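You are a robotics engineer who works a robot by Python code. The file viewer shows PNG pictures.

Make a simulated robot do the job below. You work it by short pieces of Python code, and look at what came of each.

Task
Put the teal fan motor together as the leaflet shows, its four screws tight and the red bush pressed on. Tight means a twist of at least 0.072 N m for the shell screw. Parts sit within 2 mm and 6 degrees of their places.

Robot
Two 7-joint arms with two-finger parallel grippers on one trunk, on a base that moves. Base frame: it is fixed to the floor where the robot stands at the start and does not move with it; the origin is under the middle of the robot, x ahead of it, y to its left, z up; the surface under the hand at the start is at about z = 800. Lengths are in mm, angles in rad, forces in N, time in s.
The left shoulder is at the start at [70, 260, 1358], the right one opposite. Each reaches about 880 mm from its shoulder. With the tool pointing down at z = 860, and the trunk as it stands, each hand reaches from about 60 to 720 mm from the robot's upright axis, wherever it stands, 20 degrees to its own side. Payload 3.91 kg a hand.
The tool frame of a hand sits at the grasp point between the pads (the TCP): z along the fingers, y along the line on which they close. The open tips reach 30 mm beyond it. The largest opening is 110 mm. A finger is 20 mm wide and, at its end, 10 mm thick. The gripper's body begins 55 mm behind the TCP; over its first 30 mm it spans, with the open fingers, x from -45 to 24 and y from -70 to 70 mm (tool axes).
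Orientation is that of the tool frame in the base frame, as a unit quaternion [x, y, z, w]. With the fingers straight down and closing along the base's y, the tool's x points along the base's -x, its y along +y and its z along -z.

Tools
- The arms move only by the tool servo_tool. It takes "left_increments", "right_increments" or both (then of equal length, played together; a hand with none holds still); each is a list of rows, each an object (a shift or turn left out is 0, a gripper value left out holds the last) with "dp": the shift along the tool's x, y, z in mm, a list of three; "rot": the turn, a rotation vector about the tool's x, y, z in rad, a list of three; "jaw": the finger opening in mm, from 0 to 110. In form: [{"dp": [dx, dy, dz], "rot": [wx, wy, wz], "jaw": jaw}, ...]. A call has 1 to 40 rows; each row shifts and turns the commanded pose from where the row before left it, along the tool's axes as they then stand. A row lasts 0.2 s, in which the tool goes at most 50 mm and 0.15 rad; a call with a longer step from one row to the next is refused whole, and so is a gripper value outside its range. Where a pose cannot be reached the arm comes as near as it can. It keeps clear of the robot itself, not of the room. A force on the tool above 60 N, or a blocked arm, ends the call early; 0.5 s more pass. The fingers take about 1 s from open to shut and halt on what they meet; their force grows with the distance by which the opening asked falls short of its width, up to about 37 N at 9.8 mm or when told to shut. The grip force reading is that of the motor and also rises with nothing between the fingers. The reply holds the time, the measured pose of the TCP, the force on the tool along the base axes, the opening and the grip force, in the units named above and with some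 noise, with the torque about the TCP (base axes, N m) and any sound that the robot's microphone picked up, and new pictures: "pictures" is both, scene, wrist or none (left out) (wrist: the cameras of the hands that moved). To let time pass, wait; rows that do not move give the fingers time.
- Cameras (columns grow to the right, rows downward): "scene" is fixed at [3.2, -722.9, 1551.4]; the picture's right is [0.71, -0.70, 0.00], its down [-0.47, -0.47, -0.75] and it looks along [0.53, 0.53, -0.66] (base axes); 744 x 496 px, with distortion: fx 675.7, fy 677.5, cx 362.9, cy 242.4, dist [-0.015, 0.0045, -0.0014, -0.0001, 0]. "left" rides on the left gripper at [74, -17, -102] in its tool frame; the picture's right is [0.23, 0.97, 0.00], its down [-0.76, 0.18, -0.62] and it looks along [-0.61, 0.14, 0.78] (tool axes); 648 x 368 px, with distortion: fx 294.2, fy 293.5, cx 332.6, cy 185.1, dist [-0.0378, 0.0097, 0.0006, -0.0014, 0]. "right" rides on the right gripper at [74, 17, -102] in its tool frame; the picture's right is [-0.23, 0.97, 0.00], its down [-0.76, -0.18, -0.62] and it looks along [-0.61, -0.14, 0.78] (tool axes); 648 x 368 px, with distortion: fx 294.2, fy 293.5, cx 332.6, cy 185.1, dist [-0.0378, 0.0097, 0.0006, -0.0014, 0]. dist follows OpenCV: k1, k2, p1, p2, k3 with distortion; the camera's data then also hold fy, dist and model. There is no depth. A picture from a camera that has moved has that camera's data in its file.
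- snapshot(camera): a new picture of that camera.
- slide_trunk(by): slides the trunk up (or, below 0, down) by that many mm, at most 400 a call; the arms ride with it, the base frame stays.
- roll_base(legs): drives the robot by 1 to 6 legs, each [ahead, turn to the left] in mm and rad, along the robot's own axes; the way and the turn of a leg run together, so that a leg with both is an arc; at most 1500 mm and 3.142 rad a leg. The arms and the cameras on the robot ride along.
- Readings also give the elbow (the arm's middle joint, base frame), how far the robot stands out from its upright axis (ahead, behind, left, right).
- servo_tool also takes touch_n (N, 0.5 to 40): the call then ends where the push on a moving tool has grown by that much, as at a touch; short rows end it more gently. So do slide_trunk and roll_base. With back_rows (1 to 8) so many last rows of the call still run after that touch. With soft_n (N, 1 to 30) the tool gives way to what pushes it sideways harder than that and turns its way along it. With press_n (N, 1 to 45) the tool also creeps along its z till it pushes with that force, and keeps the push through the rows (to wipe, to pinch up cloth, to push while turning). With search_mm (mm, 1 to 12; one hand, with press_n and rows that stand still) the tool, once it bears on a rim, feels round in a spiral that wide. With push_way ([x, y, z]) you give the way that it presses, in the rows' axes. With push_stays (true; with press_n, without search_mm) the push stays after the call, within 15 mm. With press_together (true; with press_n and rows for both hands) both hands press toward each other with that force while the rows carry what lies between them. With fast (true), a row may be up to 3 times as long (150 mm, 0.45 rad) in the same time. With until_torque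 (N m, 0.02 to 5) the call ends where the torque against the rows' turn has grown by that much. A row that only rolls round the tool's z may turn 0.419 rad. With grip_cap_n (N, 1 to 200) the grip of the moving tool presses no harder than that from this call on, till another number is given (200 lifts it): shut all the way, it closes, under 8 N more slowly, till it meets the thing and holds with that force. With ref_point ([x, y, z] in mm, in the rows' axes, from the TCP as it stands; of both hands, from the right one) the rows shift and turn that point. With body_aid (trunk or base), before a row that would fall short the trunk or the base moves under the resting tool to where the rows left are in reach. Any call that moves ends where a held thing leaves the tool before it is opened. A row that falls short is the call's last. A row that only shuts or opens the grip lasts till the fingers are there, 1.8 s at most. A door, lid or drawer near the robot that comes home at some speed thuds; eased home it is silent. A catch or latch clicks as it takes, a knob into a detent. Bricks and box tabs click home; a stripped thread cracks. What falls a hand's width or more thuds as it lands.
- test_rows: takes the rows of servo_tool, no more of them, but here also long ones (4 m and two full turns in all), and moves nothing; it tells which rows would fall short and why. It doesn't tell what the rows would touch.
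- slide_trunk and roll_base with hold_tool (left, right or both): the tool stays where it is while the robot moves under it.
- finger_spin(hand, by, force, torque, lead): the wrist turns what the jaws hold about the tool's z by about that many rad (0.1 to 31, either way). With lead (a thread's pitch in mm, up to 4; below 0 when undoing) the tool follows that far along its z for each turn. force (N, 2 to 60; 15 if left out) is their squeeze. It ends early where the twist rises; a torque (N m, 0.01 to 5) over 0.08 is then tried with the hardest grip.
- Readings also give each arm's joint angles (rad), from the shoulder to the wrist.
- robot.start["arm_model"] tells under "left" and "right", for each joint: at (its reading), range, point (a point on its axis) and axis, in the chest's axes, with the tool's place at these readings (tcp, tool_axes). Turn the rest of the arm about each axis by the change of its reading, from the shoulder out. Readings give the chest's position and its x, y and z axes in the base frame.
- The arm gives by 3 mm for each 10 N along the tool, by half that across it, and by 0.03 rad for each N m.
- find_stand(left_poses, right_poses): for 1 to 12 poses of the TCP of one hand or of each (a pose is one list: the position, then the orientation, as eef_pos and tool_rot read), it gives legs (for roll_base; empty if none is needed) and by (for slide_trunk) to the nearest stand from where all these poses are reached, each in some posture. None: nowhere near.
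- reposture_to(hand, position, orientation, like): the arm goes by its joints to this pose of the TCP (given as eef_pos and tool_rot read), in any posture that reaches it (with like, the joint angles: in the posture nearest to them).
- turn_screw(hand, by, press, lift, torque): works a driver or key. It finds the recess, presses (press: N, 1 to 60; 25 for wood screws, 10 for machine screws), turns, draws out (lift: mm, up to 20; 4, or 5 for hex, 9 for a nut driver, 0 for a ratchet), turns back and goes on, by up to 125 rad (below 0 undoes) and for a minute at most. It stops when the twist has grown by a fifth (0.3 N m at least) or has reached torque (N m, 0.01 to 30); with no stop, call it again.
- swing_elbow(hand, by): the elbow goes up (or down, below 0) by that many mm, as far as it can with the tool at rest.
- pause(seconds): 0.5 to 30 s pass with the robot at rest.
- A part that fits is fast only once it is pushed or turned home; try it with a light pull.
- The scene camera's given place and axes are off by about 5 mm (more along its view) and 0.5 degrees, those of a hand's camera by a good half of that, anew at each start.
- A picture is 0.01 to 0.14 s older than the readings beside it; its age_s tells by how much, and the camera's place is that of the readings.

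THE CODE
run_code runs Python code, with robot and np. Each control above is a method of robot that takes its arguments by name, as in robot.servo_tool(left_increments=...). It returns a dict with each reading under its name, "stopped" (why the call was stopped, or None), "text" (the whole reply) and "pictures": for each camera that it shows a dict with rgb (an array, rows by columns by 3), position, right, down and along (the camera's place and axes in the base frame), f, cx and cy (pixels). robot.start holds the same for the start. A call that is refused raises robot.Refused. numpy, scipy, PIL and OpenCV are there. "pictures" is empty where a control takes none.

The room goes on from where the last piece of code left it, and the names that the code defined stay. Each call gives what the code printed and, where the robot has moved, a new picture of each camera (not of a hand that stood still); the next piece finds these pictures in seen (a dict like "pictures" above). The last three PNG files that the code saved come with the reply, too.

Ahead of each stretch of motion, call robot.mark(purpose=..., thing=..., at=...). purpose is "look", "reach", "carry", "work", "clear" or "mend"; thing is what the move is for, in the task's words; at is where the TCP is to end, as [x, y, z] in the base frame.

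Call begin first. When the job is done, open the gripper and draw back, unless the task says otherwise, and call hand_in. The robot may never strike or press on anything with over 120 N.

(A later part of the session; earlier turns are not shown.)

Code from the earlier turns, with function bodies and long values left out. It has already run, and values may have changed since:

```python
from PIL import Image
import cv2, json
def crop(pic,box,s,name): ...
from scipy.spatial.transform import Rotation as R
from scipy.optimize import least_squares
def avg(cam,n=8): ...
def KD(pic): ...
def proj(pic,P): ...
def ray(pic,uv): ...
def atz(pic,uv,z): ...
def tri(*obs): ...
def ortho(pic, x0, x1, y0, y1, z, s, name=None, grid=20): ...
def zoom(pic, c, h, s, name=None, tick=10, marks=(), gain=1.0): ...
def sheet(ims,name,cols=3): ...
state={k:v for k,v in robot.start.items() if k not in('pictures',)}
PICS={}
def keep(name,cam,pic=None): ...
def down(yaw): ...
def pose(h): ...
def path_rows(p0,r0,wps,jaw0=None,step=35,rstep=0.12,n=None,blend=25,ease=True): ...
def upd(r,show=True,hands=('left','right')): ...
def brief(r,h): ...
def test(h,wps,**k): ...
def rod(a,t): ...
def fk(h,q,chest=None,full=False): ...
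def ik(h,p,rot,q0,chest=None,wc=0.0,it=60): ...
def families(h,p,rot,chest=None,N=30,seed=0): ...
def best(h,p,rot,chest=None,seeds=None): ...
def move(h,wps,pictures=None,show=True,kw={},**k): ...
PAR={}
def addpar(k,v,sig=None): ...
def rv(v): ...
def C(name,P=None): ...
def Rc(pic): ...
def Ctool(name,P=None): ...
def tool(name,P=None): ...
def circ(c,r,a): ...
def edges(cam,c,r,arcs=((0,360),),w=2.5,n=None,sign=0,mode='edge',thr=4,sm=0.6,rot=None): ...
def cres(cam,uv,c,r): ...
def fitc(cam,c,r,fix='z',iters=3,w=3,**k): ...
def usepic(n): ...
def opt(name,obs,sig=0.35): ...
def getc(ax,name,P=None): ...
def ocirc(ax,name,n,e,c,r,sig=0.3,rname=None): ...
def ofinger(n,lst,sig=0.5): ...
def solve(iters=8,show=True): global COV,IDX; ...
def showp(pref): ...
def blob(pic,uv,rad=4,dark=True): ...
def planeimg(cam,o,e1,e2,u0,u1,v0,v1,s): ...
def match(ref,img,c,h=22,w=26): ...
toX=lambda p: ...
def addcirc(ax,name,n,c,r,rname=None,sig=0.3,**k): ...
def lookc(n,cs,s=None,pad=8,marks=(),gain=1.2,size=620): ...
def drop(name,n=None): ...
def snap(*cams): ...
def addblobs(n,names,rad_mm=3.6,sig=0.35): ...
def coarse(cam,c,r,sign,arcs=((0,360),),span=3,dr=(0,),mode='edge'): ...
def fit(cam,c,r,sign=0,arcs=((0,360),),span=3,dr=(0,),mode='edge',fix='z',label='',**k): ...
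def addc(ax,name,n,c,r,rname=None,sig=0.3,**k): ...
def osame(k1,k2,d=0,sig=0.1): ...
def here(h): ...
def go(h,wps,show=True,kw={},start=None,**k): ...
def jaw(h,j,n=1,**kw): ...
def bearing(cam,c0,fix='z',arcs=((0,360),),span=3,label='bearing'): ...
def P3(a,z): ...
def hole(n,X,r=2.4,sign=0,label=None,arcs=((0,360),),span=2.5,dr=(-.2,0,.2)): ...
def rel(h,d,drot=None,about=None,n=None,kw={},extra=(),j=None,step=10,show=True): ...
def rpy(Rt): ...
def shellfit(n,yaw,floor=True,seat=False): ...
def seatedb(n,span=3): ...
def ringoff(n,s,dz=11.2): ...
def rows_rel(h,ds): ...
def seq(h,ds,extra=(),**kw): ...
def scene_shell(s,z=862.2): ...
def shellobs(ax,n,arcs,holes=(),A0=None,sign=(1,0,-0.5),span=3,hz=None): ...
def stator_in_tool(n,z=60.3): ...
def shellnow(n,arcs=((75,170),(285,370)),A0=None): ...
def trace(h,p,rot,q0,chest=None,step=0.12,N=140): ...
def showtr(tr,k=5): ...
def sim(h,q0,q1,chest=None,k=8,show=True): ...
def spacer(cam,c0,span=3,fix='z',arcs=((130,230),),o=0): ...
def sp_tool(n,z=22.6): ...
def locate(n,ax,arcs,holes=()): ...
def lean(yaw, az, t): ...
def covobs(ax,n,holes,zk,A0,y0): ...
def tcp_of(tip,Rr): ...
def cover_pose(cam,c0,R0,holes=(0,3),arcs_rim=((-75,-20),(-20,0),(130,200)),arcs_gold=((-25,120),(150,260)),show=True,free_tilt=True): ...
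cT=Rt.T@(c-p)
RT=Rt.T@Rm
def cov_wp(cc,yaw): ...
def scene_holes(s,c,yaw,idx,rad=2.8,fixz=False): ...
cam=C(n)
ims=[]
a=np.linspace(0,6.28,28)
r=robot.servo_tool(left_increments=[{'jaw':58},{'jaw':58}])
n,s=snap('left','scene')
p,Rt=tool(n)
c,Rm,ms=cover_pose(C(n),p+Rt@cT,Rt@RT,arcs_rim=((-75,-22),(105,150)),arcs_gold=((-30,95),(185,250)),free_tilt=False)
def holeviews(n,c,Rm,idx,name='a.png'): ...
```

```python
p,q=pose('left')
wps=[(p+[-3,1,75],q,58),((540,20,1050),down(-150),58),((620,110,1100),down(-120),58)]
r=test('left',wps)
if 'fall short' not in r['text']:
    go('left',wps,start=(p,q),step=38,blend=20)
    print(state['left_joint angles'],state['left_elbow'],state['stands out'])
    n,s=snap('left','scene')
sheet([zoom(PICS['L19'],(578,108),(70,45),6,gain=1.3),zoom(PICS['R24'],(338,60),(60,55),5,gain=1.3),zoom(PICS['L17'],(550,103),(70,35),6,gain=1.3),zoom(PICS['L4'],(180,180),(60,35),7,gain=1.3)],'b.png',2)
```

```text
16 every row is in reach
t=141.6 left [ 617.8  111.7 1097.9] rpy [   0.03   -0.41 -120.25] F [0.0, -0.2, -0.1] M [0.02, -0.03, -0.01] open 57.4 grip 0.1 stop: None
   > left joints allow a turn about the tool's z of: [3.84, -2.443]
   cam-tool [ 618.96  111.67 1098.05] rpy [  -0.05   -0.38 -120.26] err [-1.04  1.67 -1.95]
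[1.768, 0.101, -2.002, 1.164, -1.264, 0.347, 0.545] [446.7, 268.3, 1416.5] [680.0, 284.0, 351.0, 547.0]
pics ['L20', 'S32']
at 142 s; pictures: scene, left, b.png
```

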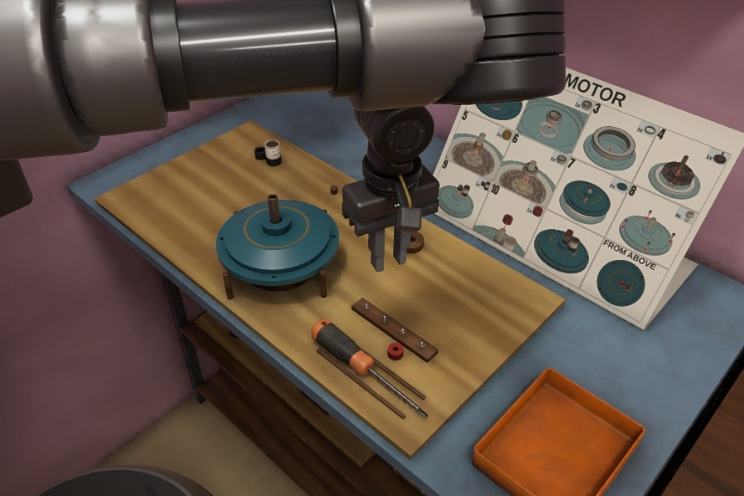

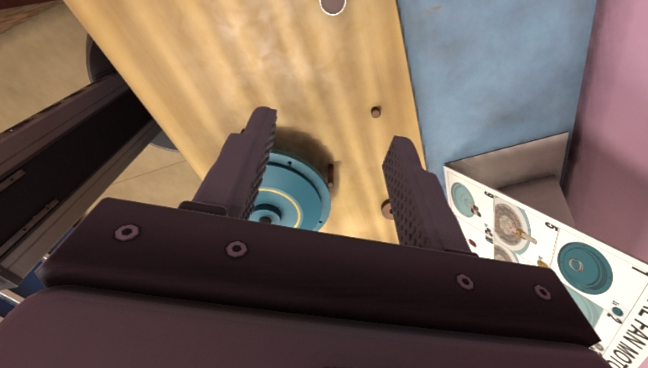

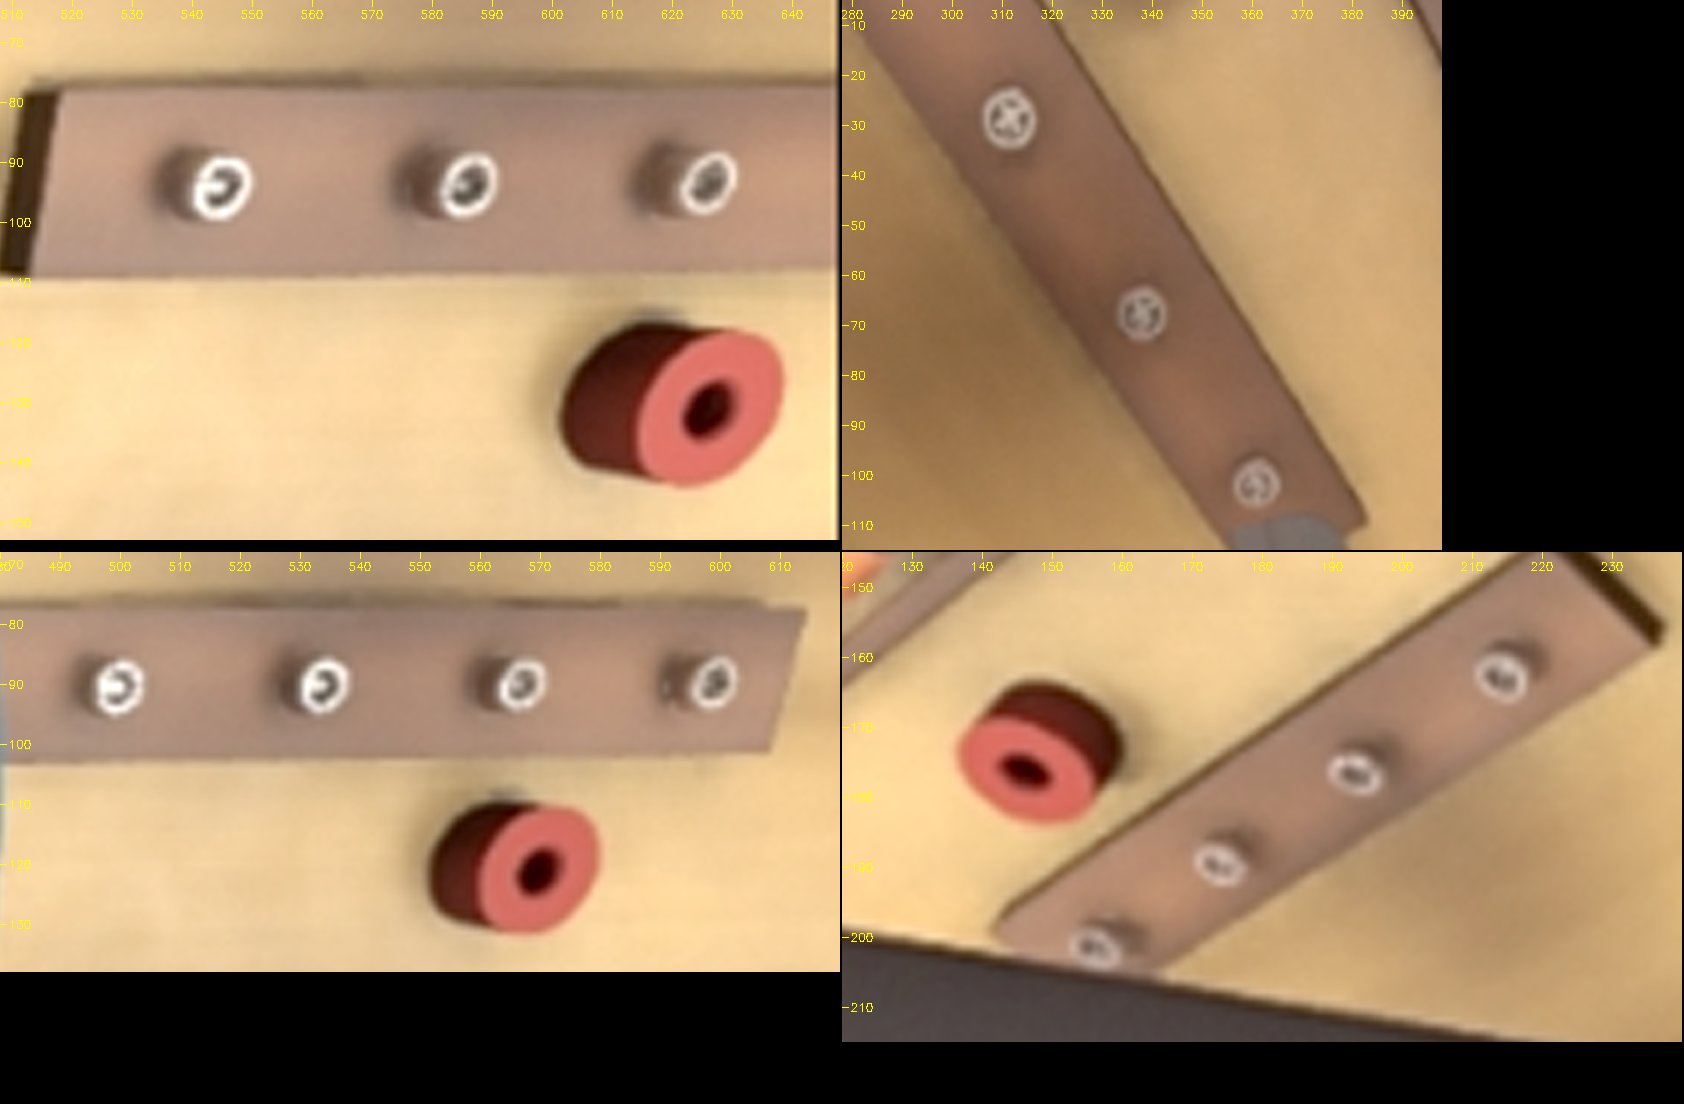

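```python
opt('sc0',{'L19':(544.7,94.2),'R24':(361,101.5),'L17':(499.7,90.5),'L4':(214.2,162.8)},0.35)
opt('sc1',{'L19':(586.2,93.8),'R24':(338,67.7),'L17':(533.8,90.2),'L4':(193.2,176.7)},0.35)
opt('sc2',{'L19':(626.2,93.5),'R24':(311.5,28.8),'L17':(567,90),'L4':(174,189.5)},0.35)
opt('sc3',{'L17':(599,89.7),'L4':(156,201.3),'R10':(620.7,25.2)},0.4)
opt('bush',{'L19':(626,131.3),'L17':(569.9,121.2),'L4':(146.1,176.2),'S19':(395.1,348.4)},0.3)
opt('stA',{'L19':(518,78.3),'L4':(236.7,158.6),'S19':(362.3,297)},0.6)
opt('stB',{'L19':(513,109.3),'R24':(382.6,109.6),'S19':(350.8,305.6)},0.6)
opt('stC',{'L17':(614.3,77.4),'R10':(614.5,61.2),'S19':(437.8,349.5)},0.6)
opt('stD',{'L17':(608.4,101.2),'L4':(141.2,199),'S19':(426.6,359.7)},0.6)
opt('peg',{'L20':(376.5,110.5)},1.5) if False else None
solve(); showp(('x:sc','x:bush','x:st','x:cornerL'))
for k,X in(('R10','sc3'),('L19','sc0'),('L19','sc1'),('R24','sc2')):
    fit(C(k),PAR['x:'+X],4.2,sign=-1,span=.6,dr=(-.5,0,.5),label='head '+k,thr=2)
for k in('L19','L17'):
    fit(C(k),PAR['x:bush'],11.5,sign=(0,1,0.5),arcs=((-150,-30),),span=1,dr=(-1,0,1),label='bush top '+k,fix='z')
    fit(C(k),PAR['x:bush'],4,sign=(1,0,0),span=1,dr=(-.5,0,.5),label='bush hole '+k,fix='z')
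x=scene_holes('S32',P3([459.7,-77.8],866),46.8,(1,2,3))
X=PAR['x:sc3']; a=np.linspace(0,6.28,24)
sheet([zoom(PICS['R10'],(615,26),22,20,gain=1.5,marks=[proj(C('R10'),circ(X-[0,0,dz],r_,a)) for dz,r_ in((0.5,4.0),(4,4.4),(8,2.5))])],'a.png',1)
```

```text
cost 996.0 it 7
large: [(('sc3', 'L17'), 10.9), (('sc3', 'L4'), 40.0), (('sc3', 'R10'), 5.1), (('stC', 'L17'), 10.1), (('stC', 'R10'), 2.1), (('stC', 'S19'), 88.9), (('stD', 'S19'), 1.7)]
x:cornerL [690.55 298.99 811.41] +- [0.87 0.73 1.07]
x:sc0 [ 485.   -247.47  823.93] +- [0.39 0.52 0.92]
x:sc1 [ 486.24 -282.62  824.08] +- [0.41 0.56 0.91]
x:sc2 [ 487.43 -317.6   824.26] +- [0.43 0.62 0.92]
x:sc3 [ 493.68 -294.54  877.63] +- [0.48 0.49 0.78]
x:bush [ 457.18 -331.27  822.4 ] +- [0.44 0.52 0.81]
x:stA [ 495.99 -226.8   818.1 ] +- [0.5  0.65 1.09]
x:stB [ 472.76 -227.72  818.18] +- [0.49 0.55 1.  ]
x:stC [ 504.29 -293.79  887.49] +- [0.49 0.54 0.8 ]
x:stD [ 477.6  -372.91  818.1 ] +- [0.62 0.84 1.04]
head R10 [ 494.73 -293.98  877.63] r 2.97 rms 0.22 n 28
head L19 [ 484.91 -247.73  823.93] r 4.01 rms 0.17 n 24
head L19 [ 486.15 -282.68  824.08] r 4.06 rms 0.16 n 24
head R24 [ 487.52 -317.6   824.26] r 4.04 rms 0.11 n 24
bush top L19 [ 457.15 -331.43  822.4 ] r 11.10 rms 0.08 n 18
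bush hole L19 [ 457.25 -331.22  822.4 ] r 3.86 rms 0.14 n 24
bush top L17 [ 457.43 -331.27  822.4 ] r 11.08 rms 0.05 n 15
bush hole L17 [ 457.39 -331.21  822.4 ] r 3.83 rms 0.04 n 24
scene holes S32 [460.5  -76.97 865.42] yaw 46.86 res [ 0.06 -0.04 -0.05 -0.01 -0.01  0.04 -0.06]
at 142 s; pictures: a.png
```

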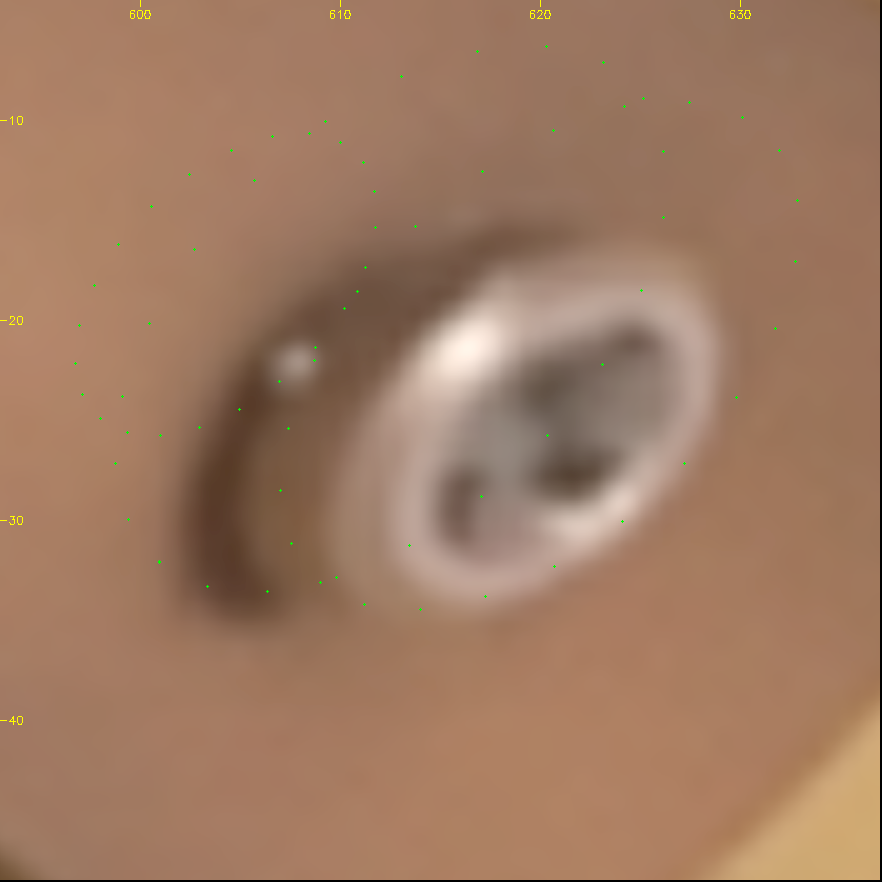

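```python
drop('sc3','R10'); drop('stC','R10'); PAR['x:sc3'][:]=(488.6,-352.6,824); PAR['x:stC'][:]=(501,-372,818)
opt('sc0',{'R10':(620.7,25.2)},0.5); opt('stA',{'R10':(614.5,61.2)},0.7)
solve(); showp(('x:sc','x:bush','x:st','x:cornerL','z:rimout'))
x=scene_holes('S32',P3([459.7,-77.8],866),46.8,(1,2,3))
X=PAR['x:sc0']; a=np.linspace(0,6.28,40)
sheet([zoom(PICS['R10'],(615,26),22,20,gain=1.5,marks=[proj(C('R10'),circ(X-[0,0,dz],r_,a)) for dz,r_ in((0.3,4.0),(4,4.3))])],'a.png',1)
```

```text
cost 327.4 it 3
large: []
x:cornerL [691.66 298.97 810.82] +- [0.87 0.73 1.06]
z:rimout [861.76] +- [0.71]
x:sc0 [ 483.77 -247.47  824.63] +- [0.36 0.39 0.77]
x:sc1 [ 484.95 -282.43  824.89] +- [0.39 0.47 0.83]
x:sc2 [ 486.07 -317.19  825.19] +- [0.41 0.51 0.85]
x:sc3 [ 487.16 -353.05  824.11] +- [0.56 2.14 2.13]
x:bush [ 455.92 -331.42  822.76] +- [0.42 0.51 0.81]
x:stA [ 495.08 -227.08  818.43] +- [0.4  0.46 0.83]
x:stB [ 471.73 -227.88  818.73] +- [0.48 0.51 0.96]
x:stC [ 499.25 -372.06  818.58] +- [0.68 0.8  1.05]
x:stD [ 476.16 -372.98  818.55] +- [0.6  0.8  1.02]
scene holes S32 [460.43 -77.23 865.44] yaw 46.83 res [ 0.06 -0.01 -0.03 -0.03 -0.03  0.03 -0.06]
at 142 s; pictures: a.png
```

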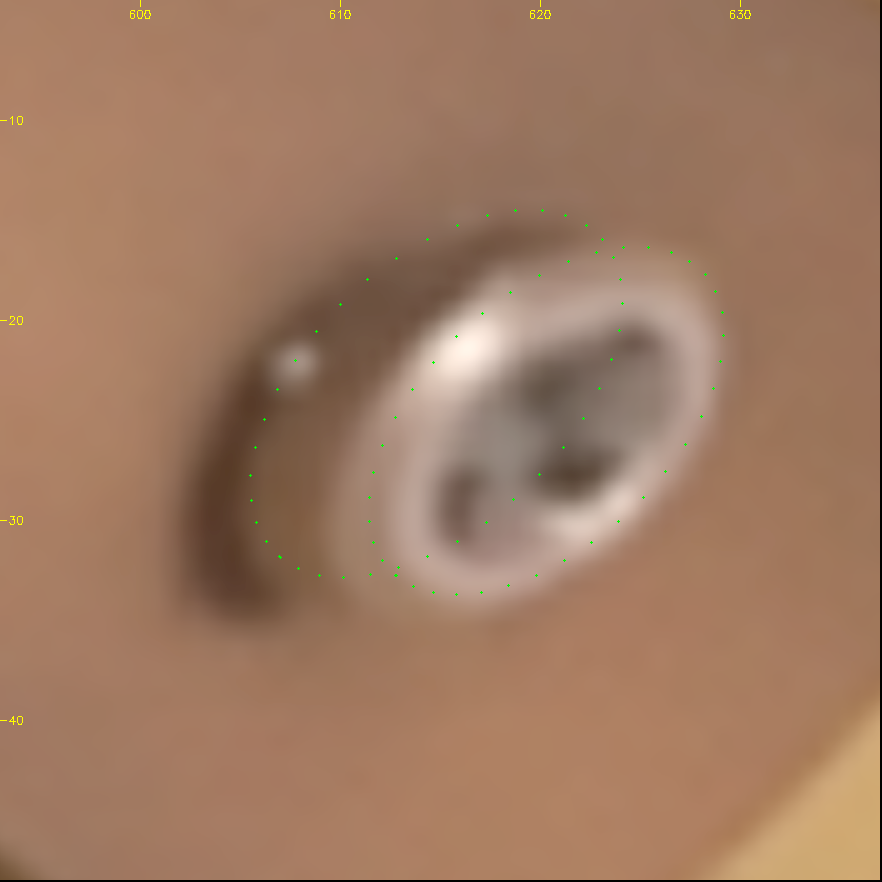

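```python
OFF=5.5
def outdir(yaw): return down(yaw).apply([1,0,0])
def screw_hover(i,yaw,via=(),j=18,start=None):
    X=PAR['x:sc%d'%i]; T=P3(X+OFF*outdir(yaw),864)
    robot.mark(purpose='reach',thing='shell screw %d'%(i+1),at=[T[0],T[1],849.5])
    wps=list(via)+[(T+[0,0,14],down(yaw),j),(T,down(yaw),j)]
    r=test('right',wps)
    assert 'fall short' not in r['text']
    go('right',wps,start=start or pose('right'),step=32,blend=14)
def screw_look(i):
    n=snap('right'); cam=C(n); ms=[]
    for k in range(i,4):
        X=PAR['x:sc%d'%k]; uv=proj(cam,X); t=Ctool(n)
        if k>i and not(12<uv[0]<636 and 12<uv[1]<105): continue
        c,r,e=fit(cam,X-[0,0,0.3],4.05,sign=-1,span=3,dr=(-.2,0,.2),label='head %d'%k,thr=2); ms.append(e)
        opt('sc%d'%k,{n:proj(cam,c+[0,0,0.3])},0.5)
    solve(show=False); p,Rt=tool(n); X=PAR['x:sc%d'%i]
    print('tool',p,rpy(Rt),'screw',X,'in tool',Rt.T@(X-p))
    sheet([zoom(PICS[n],(335,95),(75,60),7,gain=1.4,marks=ms)],'a.png',1)
    return n,p,Rt,X
screw_hover(0,47)
n,p,Rt,X=screw_look(0)
```

```text
6 every row is in reach
t=144.0 right [ 480.3 -250.5  864.3] rpy [-0.26 -0.01 47.03] F [0.1, 0.3, 0.2] M [0.0, -0.01, -0.04] open 17.5 grip 0.1 stop: None
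   > right joints allow a turn about the tool's z of: [1.222, -4.887]
   cam-tool [ 480.22 -250.58  862.67] rpy [-0.16 -0.12 46.98] err [ 0.2   0.91 -1.33]
pics ['R25']
head 0 [ 483.57 -247.92  824.33] r 4.46 rms 0.36 n 25
head 1 [ 484.42 -282.66  824.59] r 4.15 rms 0.26 n 24
head 2 [ 485.89 -317.07  824.89] r 3.74 rms 0.12 n 25
head 3 [ 487.59 -352.16  823.81] r 3.74 rms 0.16 n 36
tool [ 480.17 -250.48  863.36] [-0.17 -0.12 46.98] screw [ 483.8  -247.52  824.6 ] in tool [-4.56 -0.52 38.77]
at 144 s; pictures: scene, right, a.png
```

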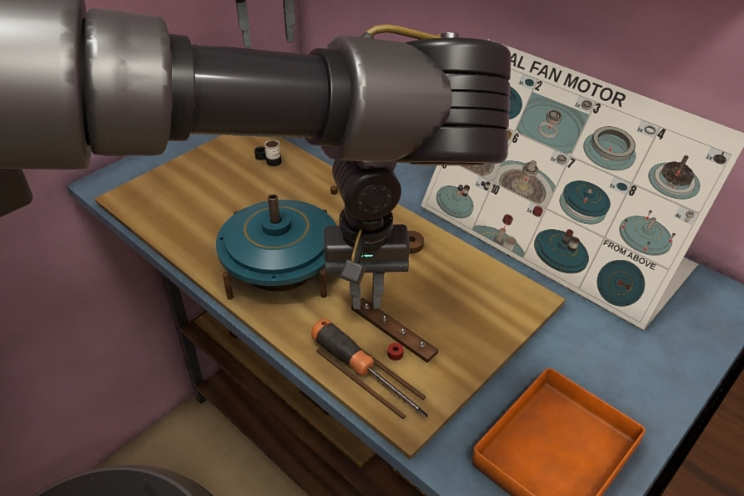

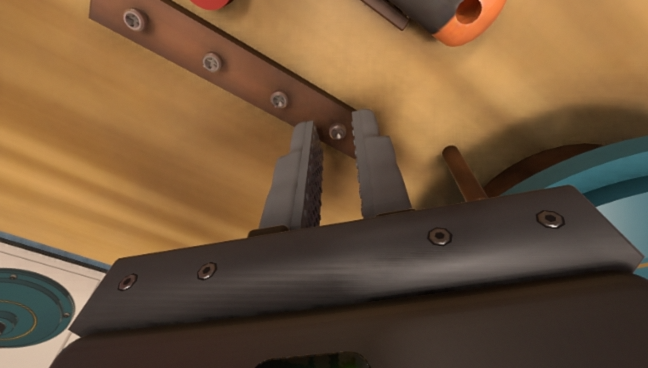

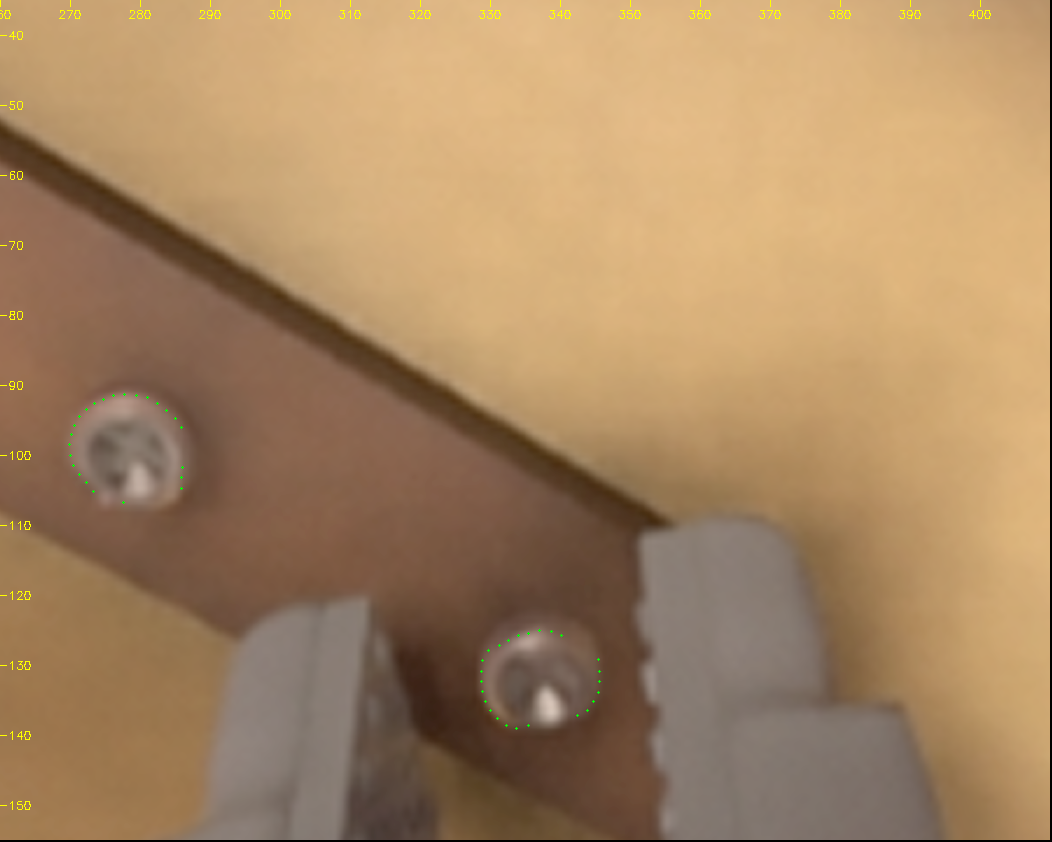

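```python
def screw_grab(i,p,Rt,X):
    d=Rt.T@(X-p)-[-OFF,0,24.4]
    rows=[{'dp':[float(d[0]),float(d[1]),float(d[2]*0.35)],'jaw':16},{'dp':[0,0,float(d[2]*0.35)]},{'dp':[0,0,float(d[2]*0.2)]},{'dp':[0,0,float(d[2]*0.1)]}]
    r=robot.servo_tool(right_increments=rows,touch_n=3); brief(r,'right')
    n=snap('right'); cam=C(n)
    for k in range(i,4):
        Xk=PAR['x:sc%d'%k]; uv=proj(cam,Xk)
        if k>i and not(12<uv[0]<636 and 12<uv[1]<125): continue
        c,r_,e=fit(cam,Xk-[0,0,0.3],4.05,sign=-1,span=2,dr=(-.2,0,.2),label=None,thr=2); opt('sc%d'%k,{n:proj(cam,c+[0,0,0.3])},0.7)
    solve(show=False); p,Rt=tool(n); t=Rt.T@(PAR['x:sc%d'%i]-p); print('screw in tool',t)
    return n,t
n1,t=screw_grab(0,p,Rt,X)
if abs(t[0]+OFF)<1.2 and abs(t[1])<1.5 and 23<t[2]<26:
    jaw('right',0); n2=snap('right')
    sheet([zoom(PICS[n1],(335,140),35,10,gain=1.5),zoom(PICS[n2],(335,140),35,10,gain=1.5)],'a.png',2)
```

```text
t=145.2 right [ 480.2 -251.3  849.7] rpy [-0.26 -0.01 47.03] F [0.6, 0.0, -0.5] M [0.03, -0.02, 0.0] open 15.9 grip 0.1 stop: None
   > right joints allow a turn about the tool's z of: [1.396, -4.887]
pics ['R26']
screw in tool [-5.07  0.31 25.23]
t=145.9 right [ 480.3 -251.3  849.5] rpy [-0.15 -0.06 47.03] F [0.6, 0.4, -0.9] M [-0.02, -0.04, 0.01] open 7.8 grip 36.9 stop: None
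   > right joints allow a turn about the tool's z of: [1.396, -4.887]
pics ['R27']
at 146 s; pictures: scene, right, a.png
```

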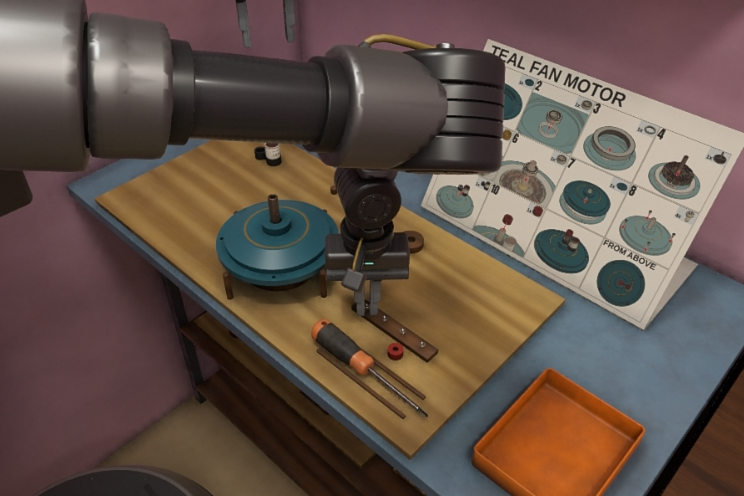

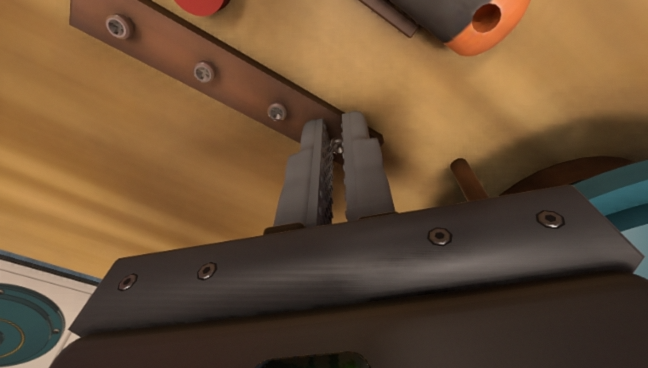

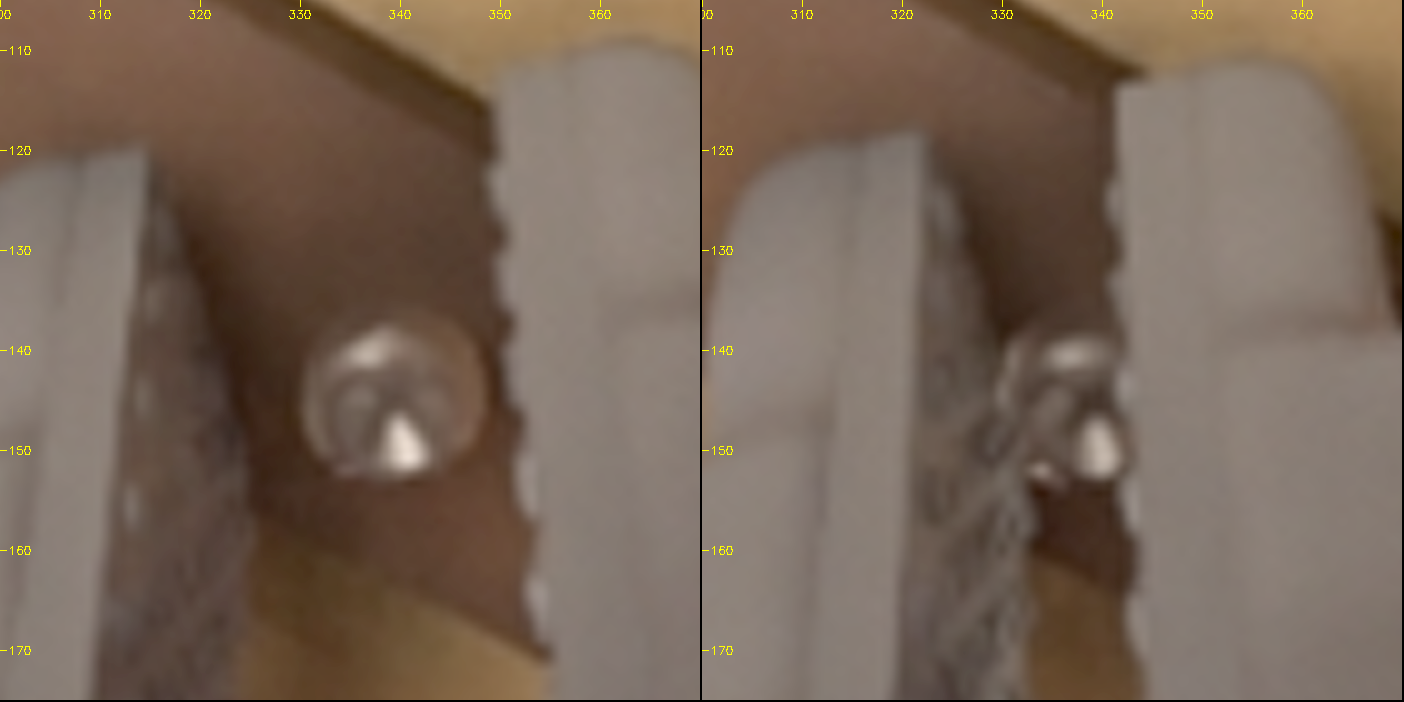

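```python
MOT=dict(c=np.array([459.8,-77.8,866.5]),yaw=46.83)
def holepos(i,c=None,yaw=None):
    c=MOT['c'] if c is None else c; a=np.radians((MOT['yaw'] if yaw is None else yaw)-90*i); return c+85.96*np.array([np.cos(a),np.sin(a),0])
def screw_carry(hi,yaw,sx,via=()):
    T=holepos(hi)-sx*outdir(yaw); T[2]=910.5
    robot.mark(purpose='carry',thing='shell screw to its hole',at=[T[0],T[1],900])
    p,q=pose('right')
    wps=[(p+[0,0,22],q),(p+[0,0,70]+0.12*(T-p)*[1,1,0],q)]+list(via)+[(T+[0,0,13],down(yaw)),(T,down(yaw))]
    r=test('right',wps); assert 'fall short' not in r['text']
    go('right',wps,start=(p,q),step=28,blend=12)
screw_carry(2,46.8,-5.3)
n,s=snap('right','scene')
```

```text
8 every row is in reach
t=148.4 right [ 396.9 -143.9  913.3] rpy [ 0.21 -0.09 47.03] F [-0.3, 0.2, 0.2] M [-0.01, 0.0, 0.01] open 7.8 grip 37.0 stop: None
   > right joints allow a turn about the tool's z of: [0.698, -5.411]
   cam-tool [ 397.24 -143.68  912.27] rpy [ 0.35 -0.02 47.01] err [-0.12  0.68  1.77]
pics ['R28', 'S33']
at 148 s; pictures: scene, right
```

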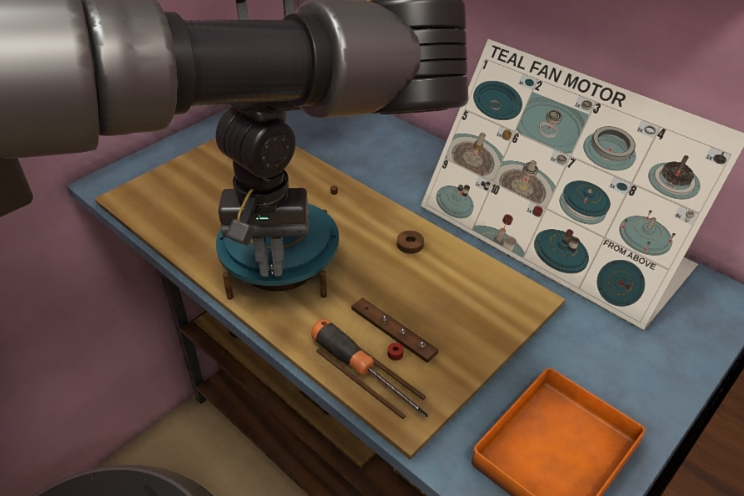

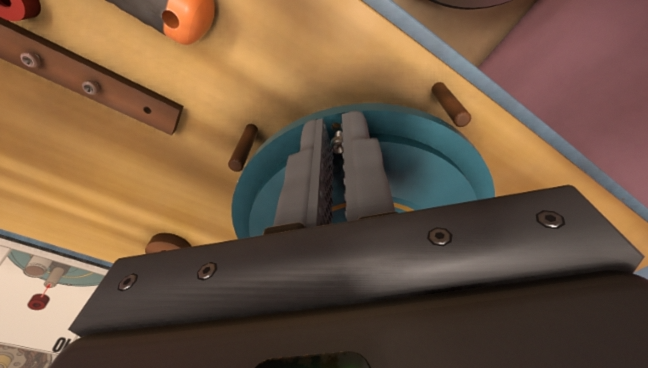

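```python
def locam(cam,c,Rm):
    o=dict(cam); Rn=Rc(cam)@Rm; o.update(position=Rm.T@(cam['position']-c),Rm=Rn,right=Rn[0],down=Rn[1],along=Rn[2]); return o
def motor_from_outside(n,hi,c0=None,show=True,extra=()):
    cam=C(n); c=np.array(MOT['c'] if c0 is None else c0,float); Rm=rv([0,0,np.radians(MOT['yaw']-90*hi)])
    feats=[(8.4,79.55,dict(sign=-1,arcs=((-62,-24),(24,62)))),(0,79.55,dict(sign=1,arcs=((-50,-20),(20,50)),thr=2)),(0,93.8,dict(sign=(1,0,-.5),arcs=((-82,-66),(64,72)))),(0,93.8,dict(sign=-1,arcs=((-45,-15),(15,45)),thr=1.5)),(-9.9,93.8,dict(sign=(1,0,-.5),arcs=((-35,35),)))]
    L=locam(cam,c,Rm); c1,_=coarse(L,[0,0,-9.9],93.8,(1,0,-.5),((-35,35),),3); c1b,_=coarse(L,[0,0,8.4],79.55,-1,((-62,-24),(24,62)),3)
    c=c+Rm@np.r_[(c1b)[:2],0]
    for it in range(3):
        L=locam(cam,c,Rm); obs=[(edges(L,[0,0,z],r,w=2.5 if it<2 else 1.5,n=180,**k),z,r) for z,r,k in feats]; obs=[o for o in obs if len(o[0])>2]
        def f(x): 
            L=locam(cam,c+x,Rm); return np.concatenate([cres(L,e,np.array([0,0,z]),r)*(0.4 if z<0 else 1) for e,z,r in obs]+[[(c[2]+x[2]-MOT['c'][2])*0.2]])
        sol=least_squares(f,np.zeros(3),loss='soft_l1',f_scale=0.25); c=c+sol.x
    L=locam(cam,c,Rm)
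    if show: print('motor in',n,c,'res',[(len(e),round(float(np.median(cres(L,e,np.array([0,0,z]),r))),2),round(float(np.std(cres(L,e,np.array([0,0,z]),r))),2)) for e,z,r in obs])
    return c,[o[0] for o in obs]
def screw_aim(n,s,hi,sx):
    c,ms=motor_from_outside(n,hi); p,Rt=tool(n); Hp=holepos(hi,c); t=Rt.T@(Hp-p); tipb=p+Rt@[sx,0,39]
    print('hole in tool',t,'tilt',rpy(Rt),'screw tip - hole (base)',tipb-Hp)
    a=np.linspace(0,6.28,24); cam=C(n); tc=Ctool(n)
    ims=[zoom(PICS[n],(362,160),(145,75),4.2,gain=1.6,marks=ms,tick=20),zoom(PICS[n],(336,136),(18,24),13,gain=1.8,marks=[proj(cam,circ(Hp,2.77,a)),proj(tc,circ(np.array([sx,0,39.]),2,a[::2]))])]
    Image.fromarray(np.hstack([ims[0][:624],ims[1][:624]])).save('a.png')
    if s: sheet([zoom(PICS[s],proj(C(s),Hp+[0,0,8]),20,16,gain=1.6)],'b.png',1)
    return tipb-Hp,Rt
off,Rt=screw_aim(n,s,2,-5.3)
```

```text
motor in R28 [459.58 -78.49 866.64] res [(38, -0.09, 0.24), (18, -0.29, 0.14), (12, 0.09, 0.12), (11, 0.19, 0.12), (32, 0.85, 0.42)]
hole in tool [-4.22 -1.16 45.62] tilt [ 0.35 -0.02 47.01] screw tip - hole (base) [-0.08  1.55  6.63]
at 148 s; pictures: a.png, b.png
```

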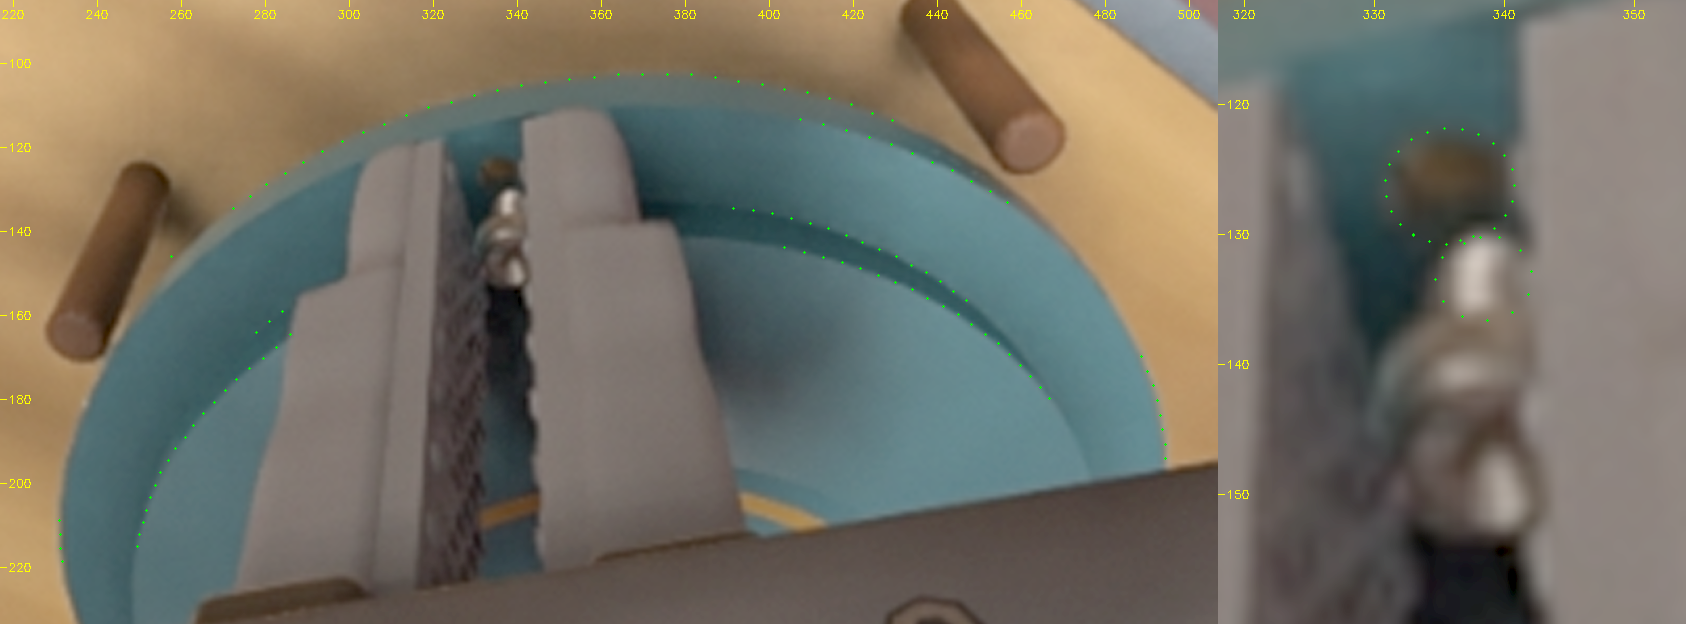

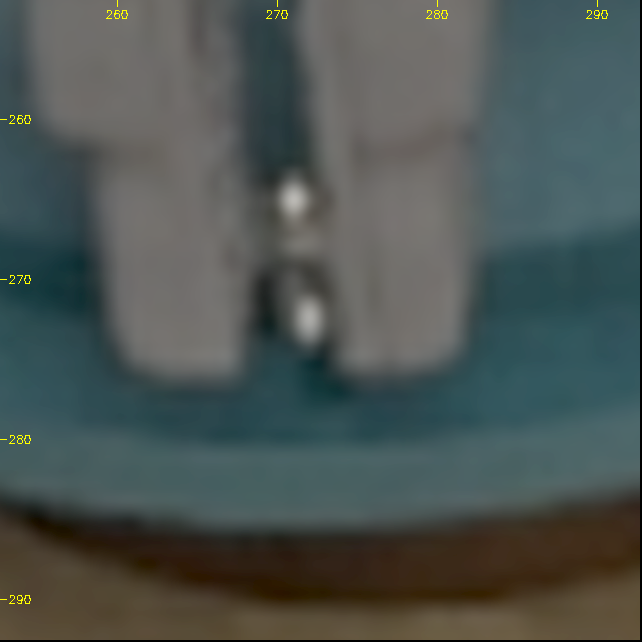

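```python
rel('right',(-off[0],-off[1],-(off[2]-2.2)),n=2)
n,s=snap('right','scene')
off,Rt=screw_aim(n,None,2,-5.3)
```

```text
t=149.2 right [ 397.4 -146.2  906.4] rpy [ 0.21 -0.09 47.03] F [0.7, 0.3, -0.6] M [0.01, -0.01, 0.02] open 7.8 grip 37.2 stop: None
   > right joints allow a turn about the tool's z of: [0.698, -5.411]
   moved [ 0.5 -2.3 -6.9]
pics ['R29', 'S34']
motor in R29 [459.76 -78.81 866.71] res [(37, -0.11, 0.24), (19, -0.3, 0.17), (11, 0.08, 0.08), (12, 0.19, 0.13), (31, 0.7, 0.43)]
hole in tool [-5.06  0.48 40.51] tilt [ 0.22 -0.03 47.  ] screw tip - hole (base) [ 0.52 -0.15  1.51]
at 149 s; pictures: scene, right, a.png
```

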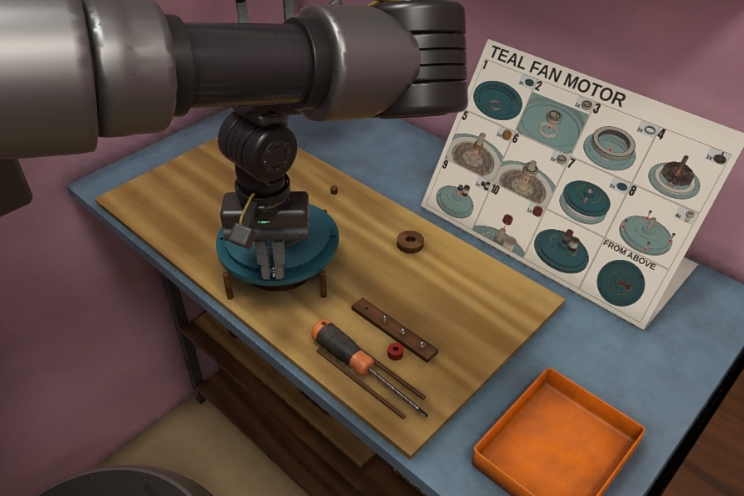

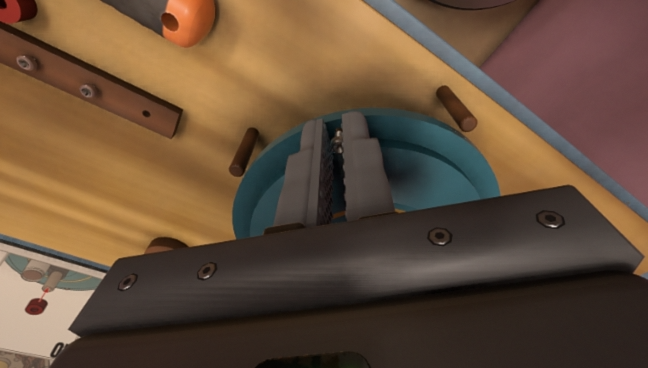

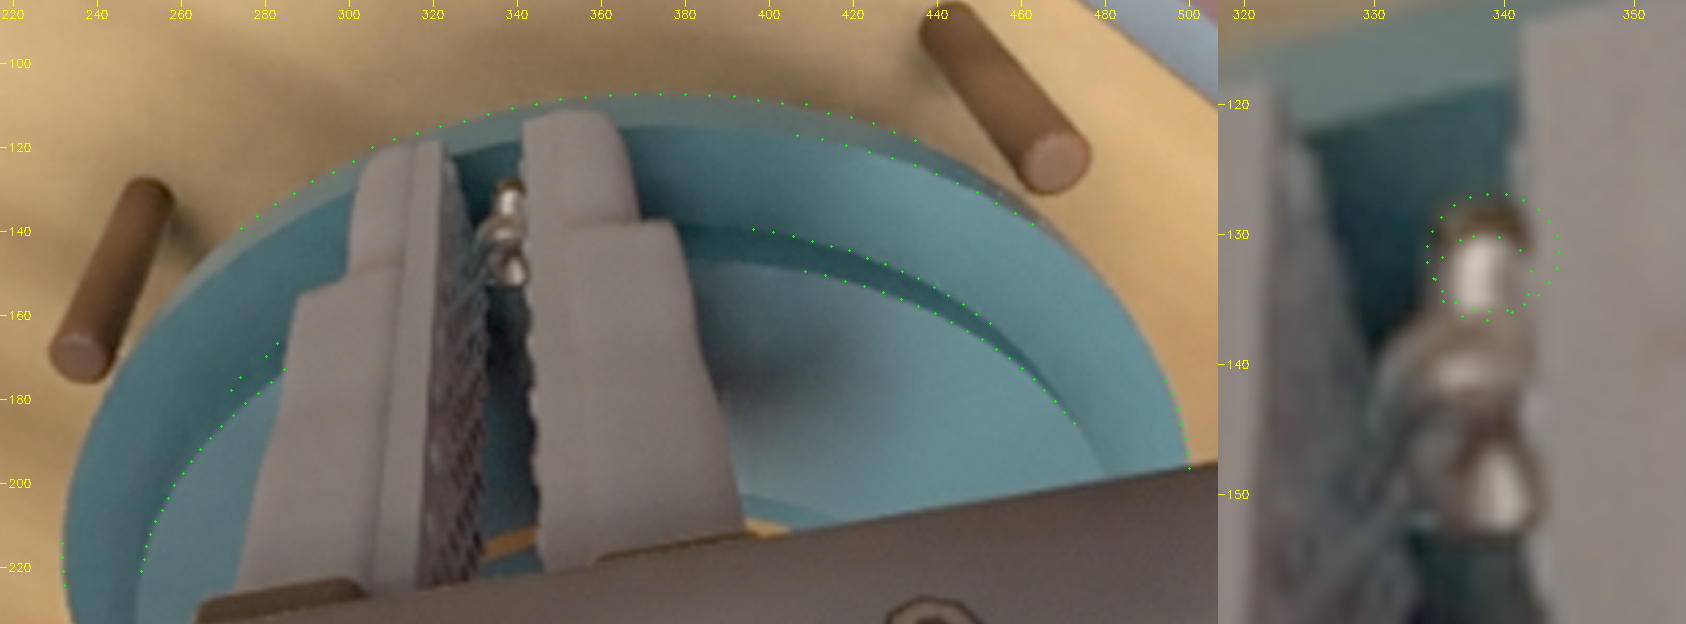

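```python
def screw_insert(hi,off,sx):
    seq('right',[(-0.7*off[0],-0.7*off[1],-0.5)]+[(0,0,-1.5)]*int(np.ceil((off[2]+10)/1.5)),touch_n=4)
    n,s=snap('right','scene'); return (n,s)+screw_aim(n,s,hi,sx)
n,s,off,Rt=screw_insert(2,off,-5.3)
```

```text
t=151.2 right [ 396.9 -145.2  898.2] rpy [ 0.26  0.01 47.03] F [-0.7, -0.8, 0.1] M [-0.03, 0.01, -0.01] open 7.8 grip 37.2 stop: stopped in row 8 (right hand): the force on the tool changed by as much as was asked; the commanded pose now lies on the row's line, as far along as the tool got
   > right joints allow a turn about the tool's z of: [0.698, -5.411]
   > stopped in row 8 (right hand): the force on the tool changed by as much as was asked; the commanded pose now lies on the row's line, as far along as the tool got
   moved [-0.5  1.  -8.2]
pics ['R30', 'S35']
motor in R30 [459.55 -78.49 866.6 ] res [(37, -0.08, 0.27), (18, -0.29, 0.24), (8, 0.18, 0.17), (13, 0.2, 0.27), (25, 0.29, 0.34)]
hole in tool [-4.9   0.22 31.82] tilt [ 0.21 -0.1  47.02] screw tip - hole (base) [ 0.43  0.17 -7.18]
at 151 s; pictures: scene, right, a.png, b.png
```

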